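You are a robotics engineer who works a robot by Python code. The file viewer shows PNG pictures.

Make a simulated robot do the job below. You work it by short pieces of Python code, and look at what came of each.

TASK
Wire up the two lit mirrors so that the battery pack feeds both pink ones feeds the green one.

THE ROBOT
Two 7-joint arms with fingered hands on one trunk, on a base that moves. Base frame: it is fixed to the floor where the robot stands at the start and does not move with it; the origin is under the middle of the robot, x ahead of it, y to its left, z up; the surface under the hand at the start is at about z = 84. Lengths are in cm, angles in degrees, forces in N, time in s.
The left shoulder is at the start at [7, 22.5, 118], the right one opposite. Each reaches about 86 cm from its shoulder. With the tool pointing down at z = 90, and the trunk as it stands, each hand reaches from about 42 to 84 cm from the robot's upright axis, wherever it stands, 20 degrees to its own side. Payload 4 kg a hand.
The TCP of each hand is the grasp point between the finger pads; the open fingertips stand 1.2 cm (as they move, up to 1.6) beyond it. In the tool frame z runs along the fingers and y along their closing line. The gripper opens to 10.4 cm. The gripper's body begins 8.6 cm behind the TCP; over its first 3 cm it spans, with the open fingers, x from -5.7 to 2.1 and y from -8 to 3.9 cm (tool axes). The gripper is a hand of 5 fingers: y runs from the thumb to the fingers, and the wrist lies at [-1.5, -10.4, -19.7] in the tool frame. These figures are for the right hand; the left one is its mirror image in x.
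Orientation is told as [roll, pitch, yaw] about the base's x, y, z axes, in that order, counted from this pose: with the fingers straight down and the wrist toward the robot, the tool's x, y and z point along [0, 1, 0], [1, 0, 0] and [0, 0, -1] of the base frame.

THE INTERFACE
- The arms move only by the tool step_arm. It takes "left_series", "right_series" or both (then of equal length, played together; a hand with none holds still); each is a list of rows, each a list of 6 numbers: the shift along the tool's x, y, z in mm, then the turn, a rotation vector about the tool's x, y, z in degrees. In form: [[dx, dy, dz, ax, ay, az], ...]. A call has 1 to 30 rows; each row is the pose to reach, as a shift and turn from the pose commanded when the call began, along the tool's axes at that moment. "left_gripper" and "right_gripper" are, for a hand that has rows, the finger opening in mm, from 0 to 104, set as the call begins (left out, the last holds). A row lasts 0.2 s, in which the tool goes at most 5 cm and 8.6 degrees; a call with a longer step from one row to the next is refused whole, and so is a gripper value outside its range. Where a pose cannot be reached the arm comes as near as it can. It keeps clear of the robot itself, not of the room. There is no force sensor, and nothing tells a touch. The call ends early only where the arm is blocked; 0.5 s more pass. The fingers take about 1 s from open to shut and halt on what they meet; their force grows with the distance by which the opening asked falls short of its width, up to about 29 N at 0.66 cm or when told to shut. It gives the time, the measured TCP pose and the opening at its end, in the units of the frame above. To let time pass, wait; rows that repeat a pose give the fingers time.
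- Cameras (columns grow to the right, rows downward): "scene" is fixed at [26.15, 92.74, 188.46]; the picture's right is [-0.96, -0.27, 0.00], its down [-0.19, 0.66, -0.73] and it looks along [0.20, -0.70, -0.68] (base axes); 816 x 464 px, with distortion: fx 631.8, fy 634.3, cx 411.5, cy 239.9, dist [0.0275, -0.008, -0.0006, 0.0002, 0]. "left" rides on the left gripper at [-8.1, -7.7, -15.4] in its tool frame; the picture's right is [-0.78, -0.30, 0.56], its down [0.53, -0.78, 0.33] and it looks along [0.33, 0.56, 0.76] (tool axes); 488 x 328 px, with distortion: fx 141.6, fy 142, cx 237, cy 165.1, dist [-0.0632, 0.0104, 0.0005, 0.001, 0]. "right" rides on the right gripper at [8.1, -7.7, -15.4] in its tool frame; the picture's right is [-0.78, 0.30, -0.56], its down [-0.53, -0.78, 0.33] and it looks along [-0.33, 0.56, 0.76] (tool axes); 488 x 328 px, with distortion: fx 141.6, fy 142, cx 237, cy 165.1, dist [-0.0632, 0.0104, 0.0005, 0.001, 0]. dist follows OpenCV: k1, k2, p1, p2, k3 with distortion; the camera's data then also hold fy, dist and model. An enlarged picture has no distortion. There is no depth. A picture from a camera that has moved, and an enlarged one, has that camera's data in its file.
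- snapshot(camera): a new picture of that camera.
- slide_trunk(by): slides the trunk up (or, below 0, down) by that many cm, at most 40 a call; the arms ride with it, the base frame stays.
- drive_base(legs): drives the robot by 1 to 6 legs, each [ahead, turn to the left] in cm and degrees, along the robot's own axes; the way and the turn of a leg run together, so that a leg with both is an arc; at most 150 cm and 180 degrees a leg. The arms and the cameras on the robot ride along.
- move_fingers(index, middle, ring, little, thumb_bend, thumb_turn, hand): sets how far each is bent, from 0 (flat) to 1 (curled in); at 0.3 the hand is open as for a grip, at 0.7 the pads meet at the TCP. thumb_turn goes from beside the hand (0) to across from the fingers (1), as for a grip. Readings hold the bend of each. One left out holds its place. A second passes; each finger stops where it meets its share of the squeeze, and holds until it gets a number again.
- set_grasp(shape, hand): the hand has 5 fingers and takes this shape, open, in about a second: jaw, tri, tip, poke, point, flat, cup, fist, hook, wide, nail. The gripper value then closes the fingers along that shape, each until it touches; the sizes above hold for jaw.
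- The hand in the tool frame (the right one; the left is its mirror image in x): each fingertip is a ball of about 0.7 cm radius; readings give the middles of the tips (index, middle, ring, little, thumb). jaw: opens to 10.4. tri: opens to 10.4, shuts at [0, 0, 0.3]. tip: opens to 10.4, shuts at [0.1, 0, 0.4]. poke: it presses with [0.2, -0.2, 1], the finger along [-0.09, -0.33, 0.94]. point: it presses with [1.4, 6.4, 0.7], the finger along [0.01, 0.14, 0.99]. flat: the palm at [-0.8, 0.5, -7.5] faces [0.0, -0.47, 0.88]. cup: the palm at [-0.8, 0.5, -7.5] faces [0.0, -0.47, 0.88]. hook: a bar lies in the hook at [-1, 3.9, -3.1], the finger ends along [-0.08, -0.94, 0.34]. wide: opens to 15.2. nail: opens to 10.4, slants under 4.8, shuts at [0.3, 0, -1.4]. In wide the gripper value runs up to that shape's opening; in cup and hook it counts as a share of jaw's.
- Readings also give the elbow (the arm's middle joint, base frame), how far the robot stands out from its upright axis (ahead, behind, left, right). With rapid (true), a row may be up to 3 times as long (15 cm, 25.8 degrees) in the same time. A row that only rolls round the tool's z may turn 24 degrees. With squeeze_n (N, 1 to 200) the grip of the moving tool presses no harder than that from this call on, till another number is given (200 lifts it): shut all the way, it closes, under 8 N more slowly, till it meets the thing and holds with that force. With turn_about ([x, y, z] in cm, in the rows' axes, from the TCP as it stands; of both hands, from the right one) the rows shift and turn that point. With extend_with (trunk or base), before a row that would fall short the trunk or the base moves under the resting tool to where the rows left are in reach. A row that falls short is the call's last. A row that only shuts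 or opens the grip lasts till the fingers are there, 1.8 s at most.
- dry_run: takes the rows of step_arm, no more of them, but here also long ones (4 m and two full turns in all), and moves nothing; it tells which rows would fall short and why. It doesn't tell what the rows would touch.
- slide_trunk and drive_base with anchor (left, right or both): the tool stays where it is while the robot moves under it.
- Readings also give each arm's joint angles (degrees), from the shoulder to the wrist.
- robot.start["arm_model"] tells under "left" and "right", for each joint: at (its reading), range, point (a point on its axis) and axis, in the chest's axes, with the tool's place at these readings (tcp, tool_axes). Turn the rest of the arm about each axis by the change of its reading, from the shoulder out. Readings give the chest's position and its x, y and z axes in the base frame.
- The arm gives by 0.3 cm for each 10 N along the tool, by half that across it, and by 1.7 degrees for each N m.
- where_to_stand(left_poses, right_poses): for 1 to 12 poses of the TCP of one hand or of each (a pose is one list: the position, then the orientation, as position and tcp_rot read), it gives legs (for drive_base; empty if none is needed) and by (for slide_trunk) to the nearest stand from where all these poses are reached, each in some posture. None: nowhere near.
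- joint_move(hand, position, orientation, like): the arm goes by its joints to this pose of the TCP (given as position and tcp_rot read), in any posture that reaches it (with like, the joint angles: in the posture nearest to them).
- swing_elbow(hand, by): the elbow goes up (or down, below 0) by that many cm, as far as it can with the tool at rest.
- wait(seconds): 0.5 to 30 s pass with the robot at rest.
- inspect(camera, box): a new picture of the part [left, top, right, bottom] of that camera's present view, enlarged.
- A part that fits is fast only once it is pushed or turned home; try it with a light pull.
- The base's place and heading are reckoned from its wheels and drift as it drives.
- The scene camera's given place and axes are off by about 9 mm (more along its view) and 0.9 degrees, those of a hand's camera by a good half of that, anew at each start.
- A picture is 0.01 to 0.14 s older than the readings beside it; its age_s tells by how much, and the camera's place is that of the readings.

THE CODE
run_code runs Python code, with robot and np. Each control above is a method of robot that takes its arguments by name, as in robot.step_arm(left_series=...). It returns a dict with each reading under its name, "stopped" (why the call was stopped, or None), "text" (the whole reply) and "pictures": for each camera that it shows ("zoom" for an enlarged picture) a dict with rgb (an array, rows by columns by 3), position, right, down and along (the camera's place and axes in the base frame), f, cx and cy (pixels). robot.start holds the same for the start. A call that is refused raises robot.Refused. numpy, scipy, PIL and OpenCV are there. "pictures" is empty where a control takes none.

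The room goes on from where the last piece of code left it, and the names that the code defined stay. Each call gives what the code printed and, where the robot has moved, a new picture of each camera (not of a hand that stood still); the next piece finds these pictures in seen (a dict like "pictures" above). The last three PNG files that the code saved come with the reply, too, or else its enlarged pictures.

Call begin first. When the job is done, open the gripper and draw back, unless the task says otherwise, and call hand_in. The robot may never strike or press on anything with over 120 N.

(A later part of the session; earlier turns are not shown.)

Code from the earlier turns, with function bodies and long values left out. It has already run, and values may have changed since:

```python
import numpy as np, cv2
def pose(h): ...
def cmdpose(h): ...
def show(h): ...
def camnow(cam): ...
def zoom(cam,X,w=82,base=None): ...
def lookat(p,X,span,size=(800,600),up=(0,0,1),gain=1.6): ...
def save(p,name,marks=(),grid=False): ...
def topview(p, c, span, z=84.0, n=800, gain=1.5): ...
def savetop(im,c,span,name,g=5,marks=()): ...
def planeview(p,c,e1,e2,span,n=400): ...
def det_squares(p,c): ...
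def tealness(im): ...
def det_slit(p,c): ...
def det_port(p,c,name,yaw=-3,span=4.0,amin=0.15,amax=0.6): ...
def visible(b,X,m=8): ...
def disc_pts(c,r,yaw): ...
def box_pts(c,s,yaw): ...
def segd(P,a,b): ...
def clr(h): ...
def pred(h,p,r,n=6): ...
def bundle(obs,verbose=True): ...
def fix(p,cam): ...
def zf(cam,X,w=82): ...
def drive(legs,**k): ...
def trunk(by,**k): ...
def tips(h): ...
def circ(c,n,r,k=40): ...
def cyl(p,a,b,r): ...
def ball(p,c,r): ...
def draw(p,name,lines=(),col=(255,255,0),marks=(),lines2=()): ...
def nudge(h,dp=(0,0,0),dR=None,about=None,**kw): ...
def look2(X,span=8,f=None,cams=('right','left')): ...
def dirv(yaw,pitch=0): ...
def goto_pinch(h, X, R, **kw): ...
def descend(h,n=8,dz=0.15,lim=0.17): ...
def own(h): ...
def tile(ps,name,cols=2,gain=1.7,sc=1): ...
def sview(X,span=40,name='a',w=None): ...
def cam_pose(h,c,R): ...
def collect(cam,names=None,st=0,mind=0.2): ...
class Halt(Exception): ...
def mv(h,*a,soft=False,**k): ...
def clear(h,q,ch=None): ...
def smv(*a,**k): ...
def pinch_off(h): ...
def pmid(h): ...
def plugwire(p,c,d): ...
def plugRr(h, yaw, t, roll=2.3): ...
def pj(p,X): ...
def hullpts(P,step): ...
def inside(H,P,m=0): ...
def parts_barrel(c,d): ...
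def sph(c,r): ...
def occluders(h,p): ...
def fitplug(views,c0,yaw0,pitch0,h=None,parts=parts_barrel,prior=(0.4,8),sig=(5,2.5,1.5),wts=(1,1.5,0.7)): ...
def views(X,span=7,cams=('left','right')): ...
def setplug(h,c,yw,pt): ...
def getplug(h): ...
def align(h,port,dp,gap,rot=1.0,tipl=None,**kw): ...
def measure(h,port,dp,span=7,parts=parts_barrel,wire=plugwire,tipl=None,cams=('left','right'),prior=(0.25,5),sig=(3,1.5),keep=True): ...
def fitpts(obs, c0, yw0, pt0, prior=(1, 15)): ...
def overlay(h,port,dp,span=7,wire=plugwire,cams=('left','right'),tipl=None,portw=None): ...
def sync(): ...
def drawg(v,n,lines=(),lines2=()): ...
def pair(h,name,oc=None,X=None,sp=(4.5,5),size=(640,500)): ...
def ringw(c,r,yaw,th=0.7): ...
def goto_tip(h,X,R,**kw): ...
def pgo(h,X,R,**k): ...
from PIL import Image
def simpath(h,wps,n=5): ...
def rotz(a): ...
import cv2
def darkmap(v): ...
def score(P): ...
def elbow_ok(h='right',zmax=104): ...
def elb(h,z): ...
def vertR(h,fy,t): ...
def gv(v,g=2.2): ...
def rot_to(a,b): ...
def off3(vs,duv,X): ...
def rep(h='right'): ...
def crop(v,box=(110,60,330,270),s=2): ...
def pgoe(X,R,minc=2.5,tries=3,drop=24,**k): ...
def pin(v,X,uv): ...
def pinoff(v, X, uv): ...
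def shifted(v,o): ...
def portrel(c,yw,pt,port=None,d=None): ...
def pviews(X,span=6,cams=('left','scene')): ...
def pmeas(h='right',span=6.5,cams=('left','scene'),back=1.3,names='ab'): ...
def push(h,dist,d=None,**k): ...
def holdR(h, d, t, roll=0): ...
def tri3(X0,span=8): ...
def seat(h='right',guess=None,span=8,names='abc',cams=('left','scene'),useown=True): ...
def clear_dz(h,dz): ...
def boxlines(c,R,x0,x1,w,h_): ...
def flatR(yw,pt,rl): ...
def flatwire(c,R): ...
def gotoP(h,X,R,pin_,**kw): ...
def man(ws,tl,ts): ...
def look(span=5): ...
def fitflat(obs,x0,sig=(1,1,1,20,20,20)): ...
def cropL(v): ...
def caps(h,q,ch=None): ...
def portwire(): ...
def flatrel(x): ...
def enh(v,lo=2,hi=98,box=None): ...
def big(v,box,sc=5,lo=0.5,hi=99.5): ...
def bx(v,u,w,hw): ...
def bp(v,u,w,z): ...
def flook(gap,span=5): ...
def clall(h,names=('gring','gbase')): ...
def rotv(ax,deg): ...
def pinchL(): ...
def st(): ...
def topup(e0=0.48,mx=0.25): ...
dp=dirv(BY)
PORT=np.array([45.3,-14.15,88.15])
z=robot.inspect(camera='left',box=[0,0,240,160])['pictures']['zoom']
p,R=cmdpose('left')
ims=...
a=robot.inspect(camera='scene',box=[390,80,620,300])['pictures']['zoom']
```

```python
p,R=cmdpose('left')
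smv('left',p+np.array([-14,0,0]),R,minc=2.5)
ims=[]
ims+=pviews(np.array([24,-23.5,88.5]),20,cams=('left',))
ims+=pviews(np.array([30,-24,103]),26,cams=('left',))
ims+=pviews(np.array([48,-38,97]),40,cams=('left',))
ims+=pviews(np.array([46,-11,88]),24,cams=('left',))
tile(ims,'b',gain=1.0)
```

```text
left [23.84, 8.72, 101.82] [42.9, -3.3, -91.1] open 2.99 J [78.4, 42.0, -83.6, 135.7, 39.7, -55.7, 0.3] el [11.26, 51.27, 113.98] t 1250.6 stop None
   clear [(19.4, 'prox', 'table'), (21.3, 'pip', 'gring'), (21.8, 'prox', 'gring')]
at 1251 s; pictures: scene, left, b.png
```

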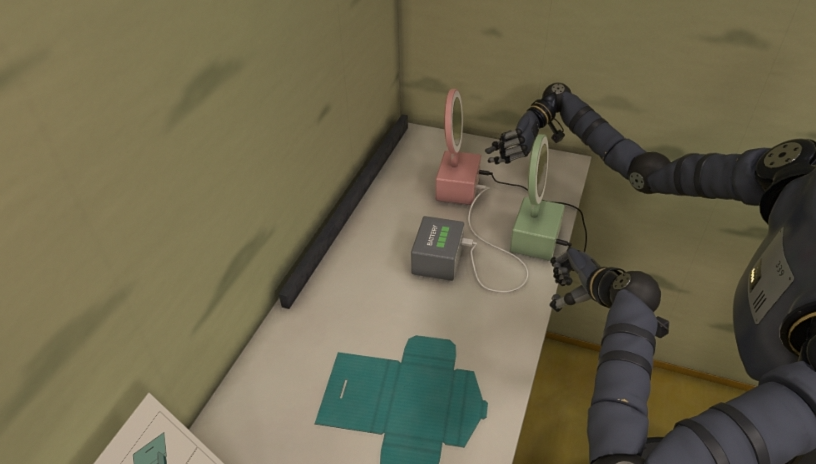

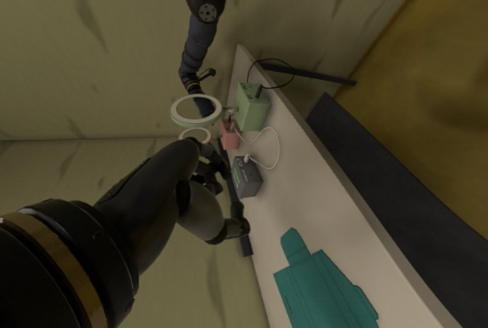

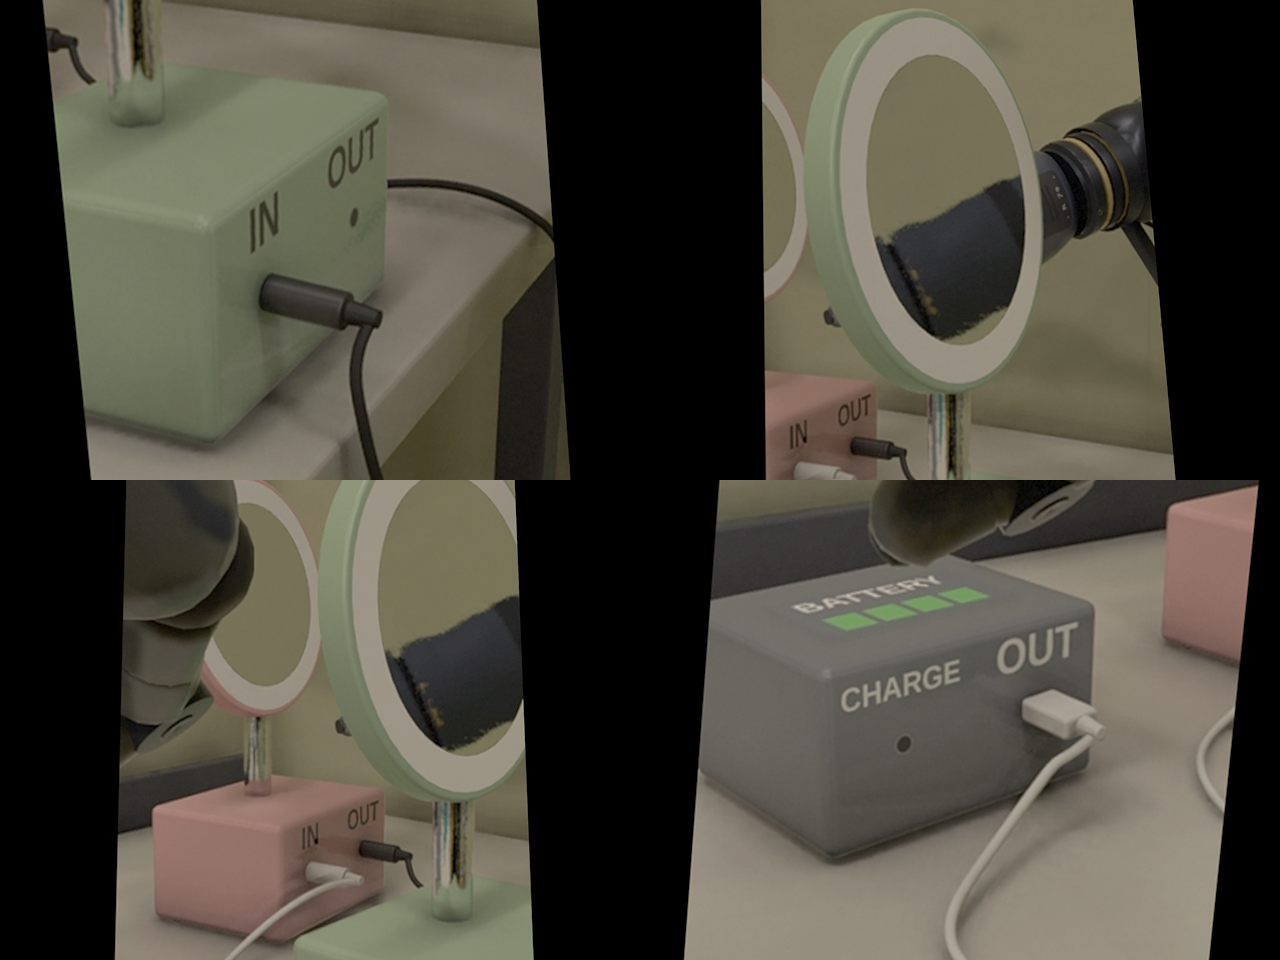

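```python
print(clr('right'), clall('right',('gring','pring')))
trunk(10); print(pose('right')[0],clr('right'), clall('right',('gring','pring'))[:2])
trunk(12); print(pose('right')[0],clr('right'), clall('right',('gring','pring'))[:2])
```

```text
[(4.8, 'fore', 'rwall'), (5.7, 'wrist', 'rwall'), (6.1, 'knuck', 'gring')] [(6.1, 'knuck', 'gring'), (6.4, 'prox', 'gring'), (7.2, 'wrist', 'gring'), (8.2, 'tips', 'pring'), (8.4, 'pip', 'gring')]
chest [-21.08, 8.29, 128.95] None
[ 43.74 -36.59 107.62] [(4.9, 'fore', 'rwall'), (5.8, 'wrist', 'rwall'), (6.2, 'knuck', 'gring')] [(6.2, 'knuck', 'gring'), (6.5, 'prox', 'gring')]
chest [-21.16, 8.45, 140.93] None
[ 43.75 -36.45 119.46] [(5.0, 'fore', 'rwall'), (5.9, 'wrist', 'rwall'), (8.3, 'cam', 'rwall')] [(11.4, 'tips', 'pring'), (12.4, 'pip', 'gring')]
at 1254 s; pictures: scene, right, left
```

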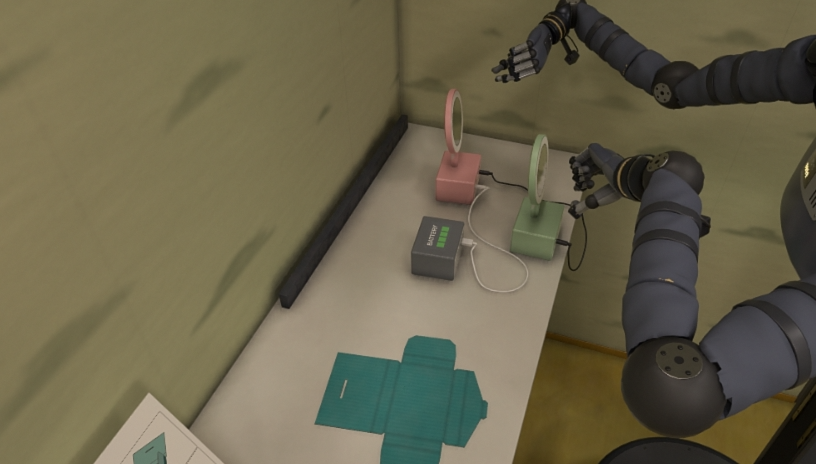

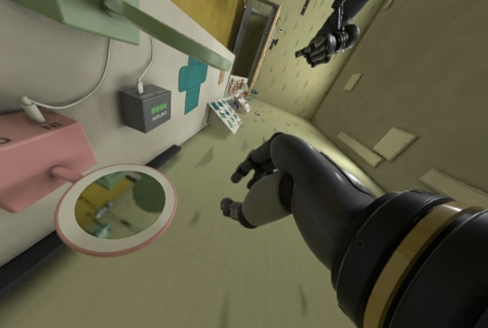

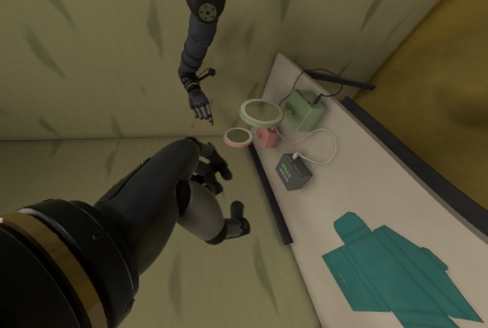

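```python
p,R=cmdpose('right')
smv('right',p+np.array([-12,7,4]),R,minc=3.0)
mv('right',*cmdpose('right'),grip=80,squeeze_n=200,hold=3,quiet=True)
mv('left',*cmdpose('left'),grip=80,squeeze_n=200,hold=3,quiet=True)
print(clr('right'),clr('left'))
robot.wait(seconds=10)
ims=[]
for X in ([44.3,-14.2,88.15],[45.5,-35.4,88.0],[45.8,-41.8,88.1],[22.8,-20.3,88.1]):
    ims+=pviews(np.array(X),6,cams=('scene',))
tile(ims,'b',gain=1.1)
a=robot.inspect(camera='scene',box=[390,80,620,300])['pictures']['zoom']
Image.fromarray(np.clip(255*(a['rgb']/255.)**(1/1.3),0,255).astype(np.uint8)).save('c.png')
s0=robot.start['pictures']['scene']['rgb']; s1=robot.snapshot(camera='scene')['pictures']['scene']['rgb']
Image.fromarray(np.vstack([s0,s1])).save('a.png')
```

```text
right [31.5, -29.53, 123.55] [-67.7, 0.0, 110.1] open 2.54 J [17.4, 33.3, 29.5, 95.5, 95.9, -97.1, -130.2] el [-4.3, -33.12, 115.67] t 1258.1 stop None
   clear [(10.4, 'tips', 'gring'), (10.8, 'pip', 'gring'), (11.0, 'fore', 'rwall')]
[(10.5, 'tips', 'gring'), (10.8, 'pip', 'gring'), (11.0, 'fore', 'rwall')] [(27.8, 'pip', 'gring'), (28.2, 'tips', 'gring'), (28.5, 'prox', 'gring')]
at 1272 s; pictures: scene, right, left, b.png, c.png, a.png
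```

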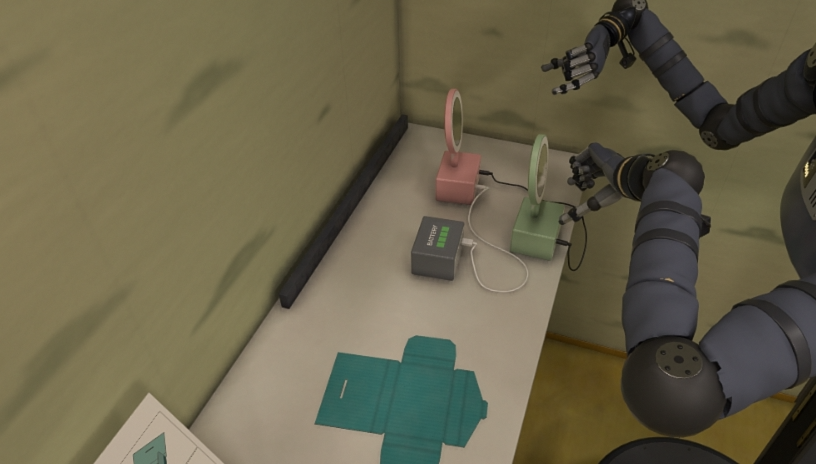

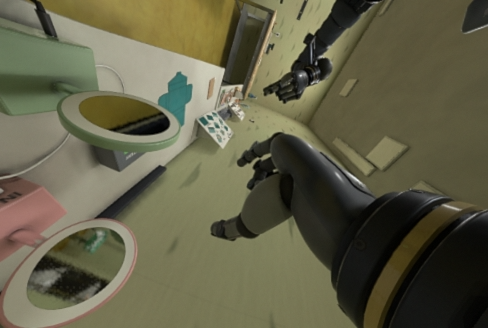

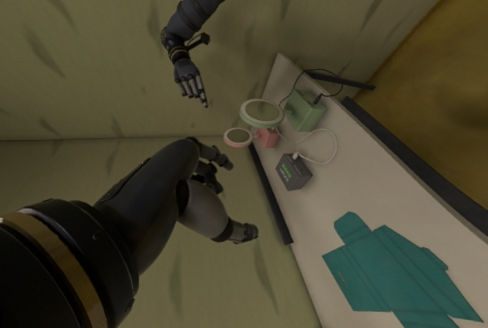

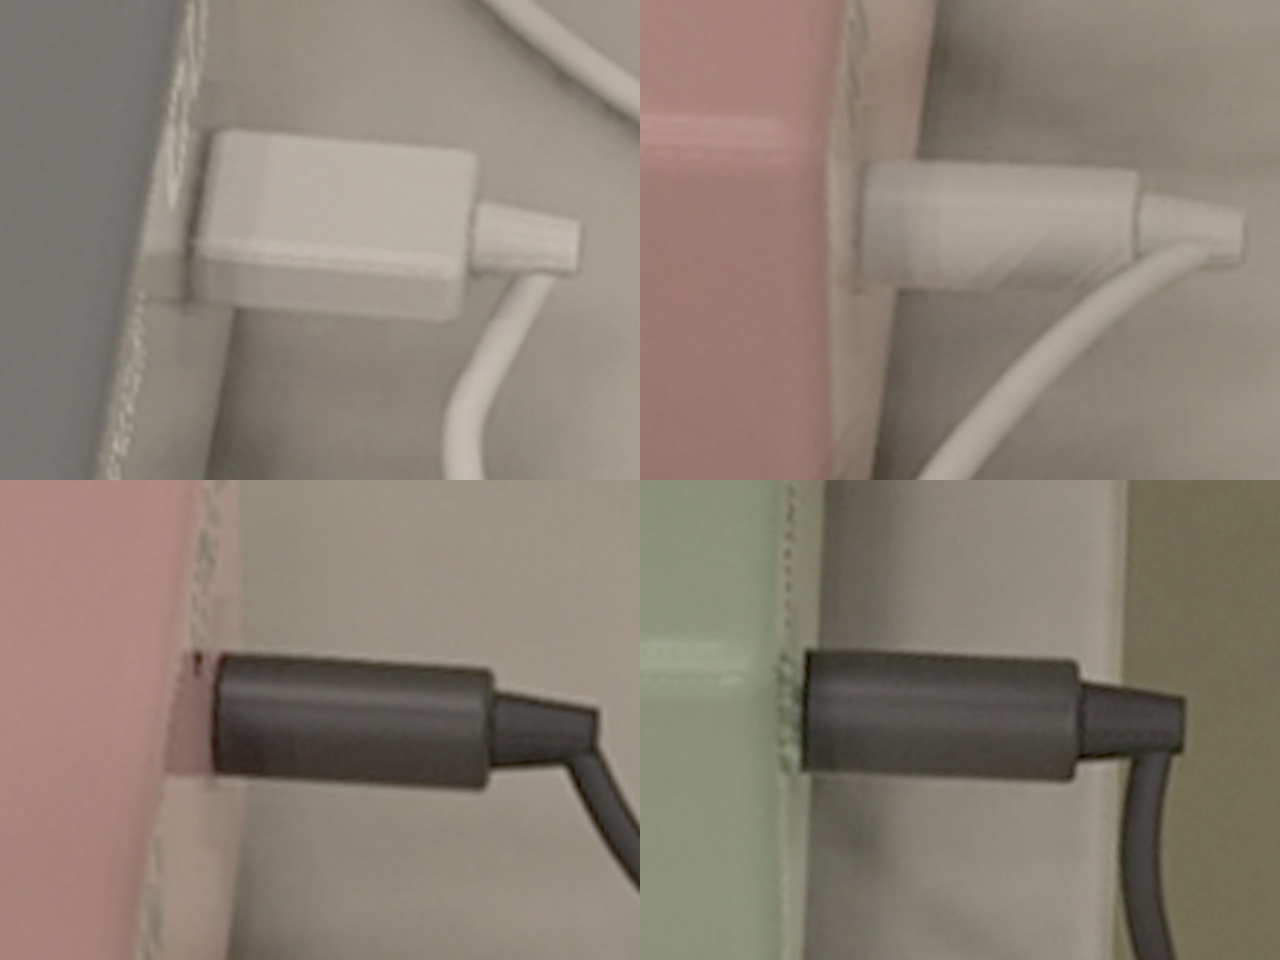

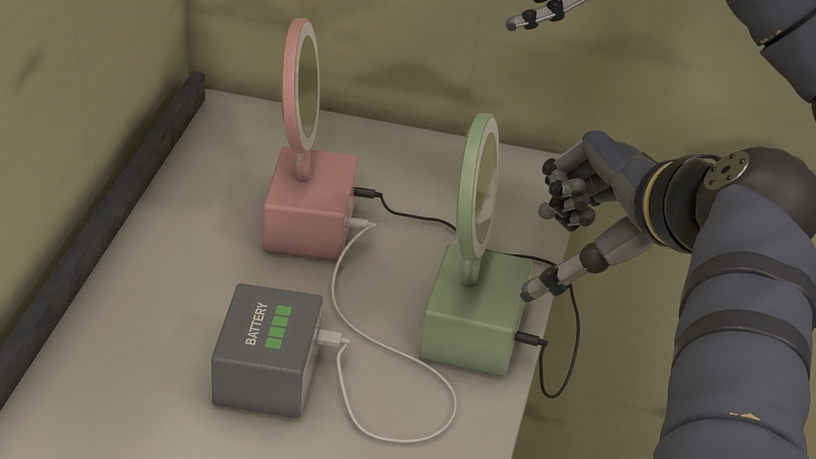

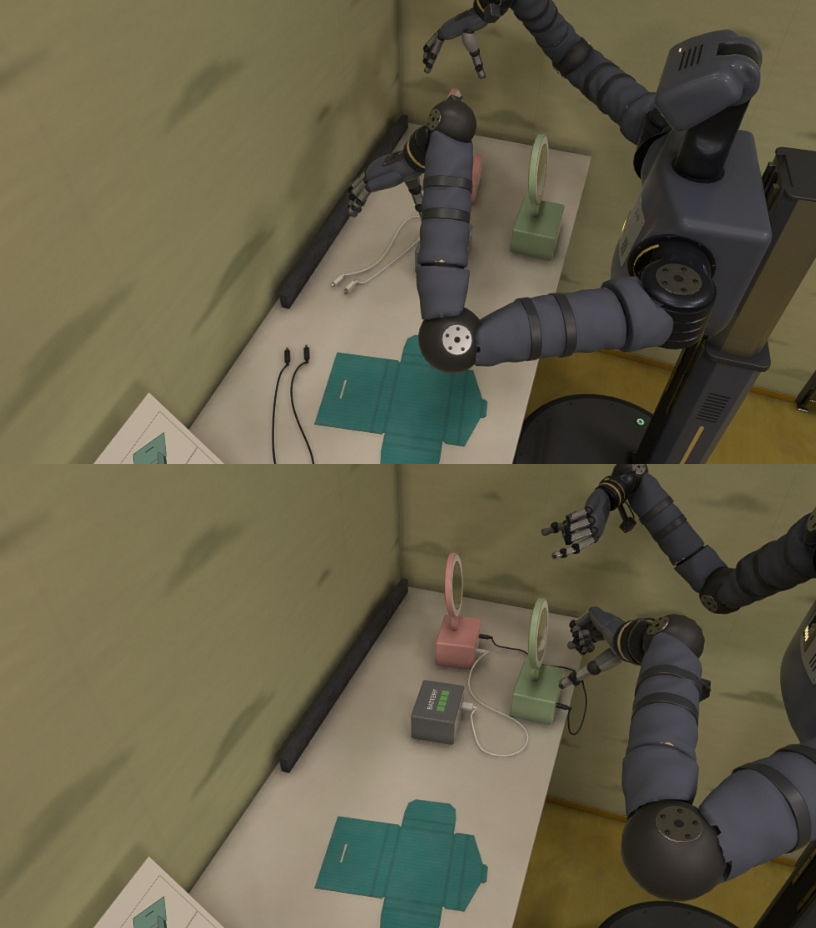

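Request:
hand_in()

```text
Handed in.
```

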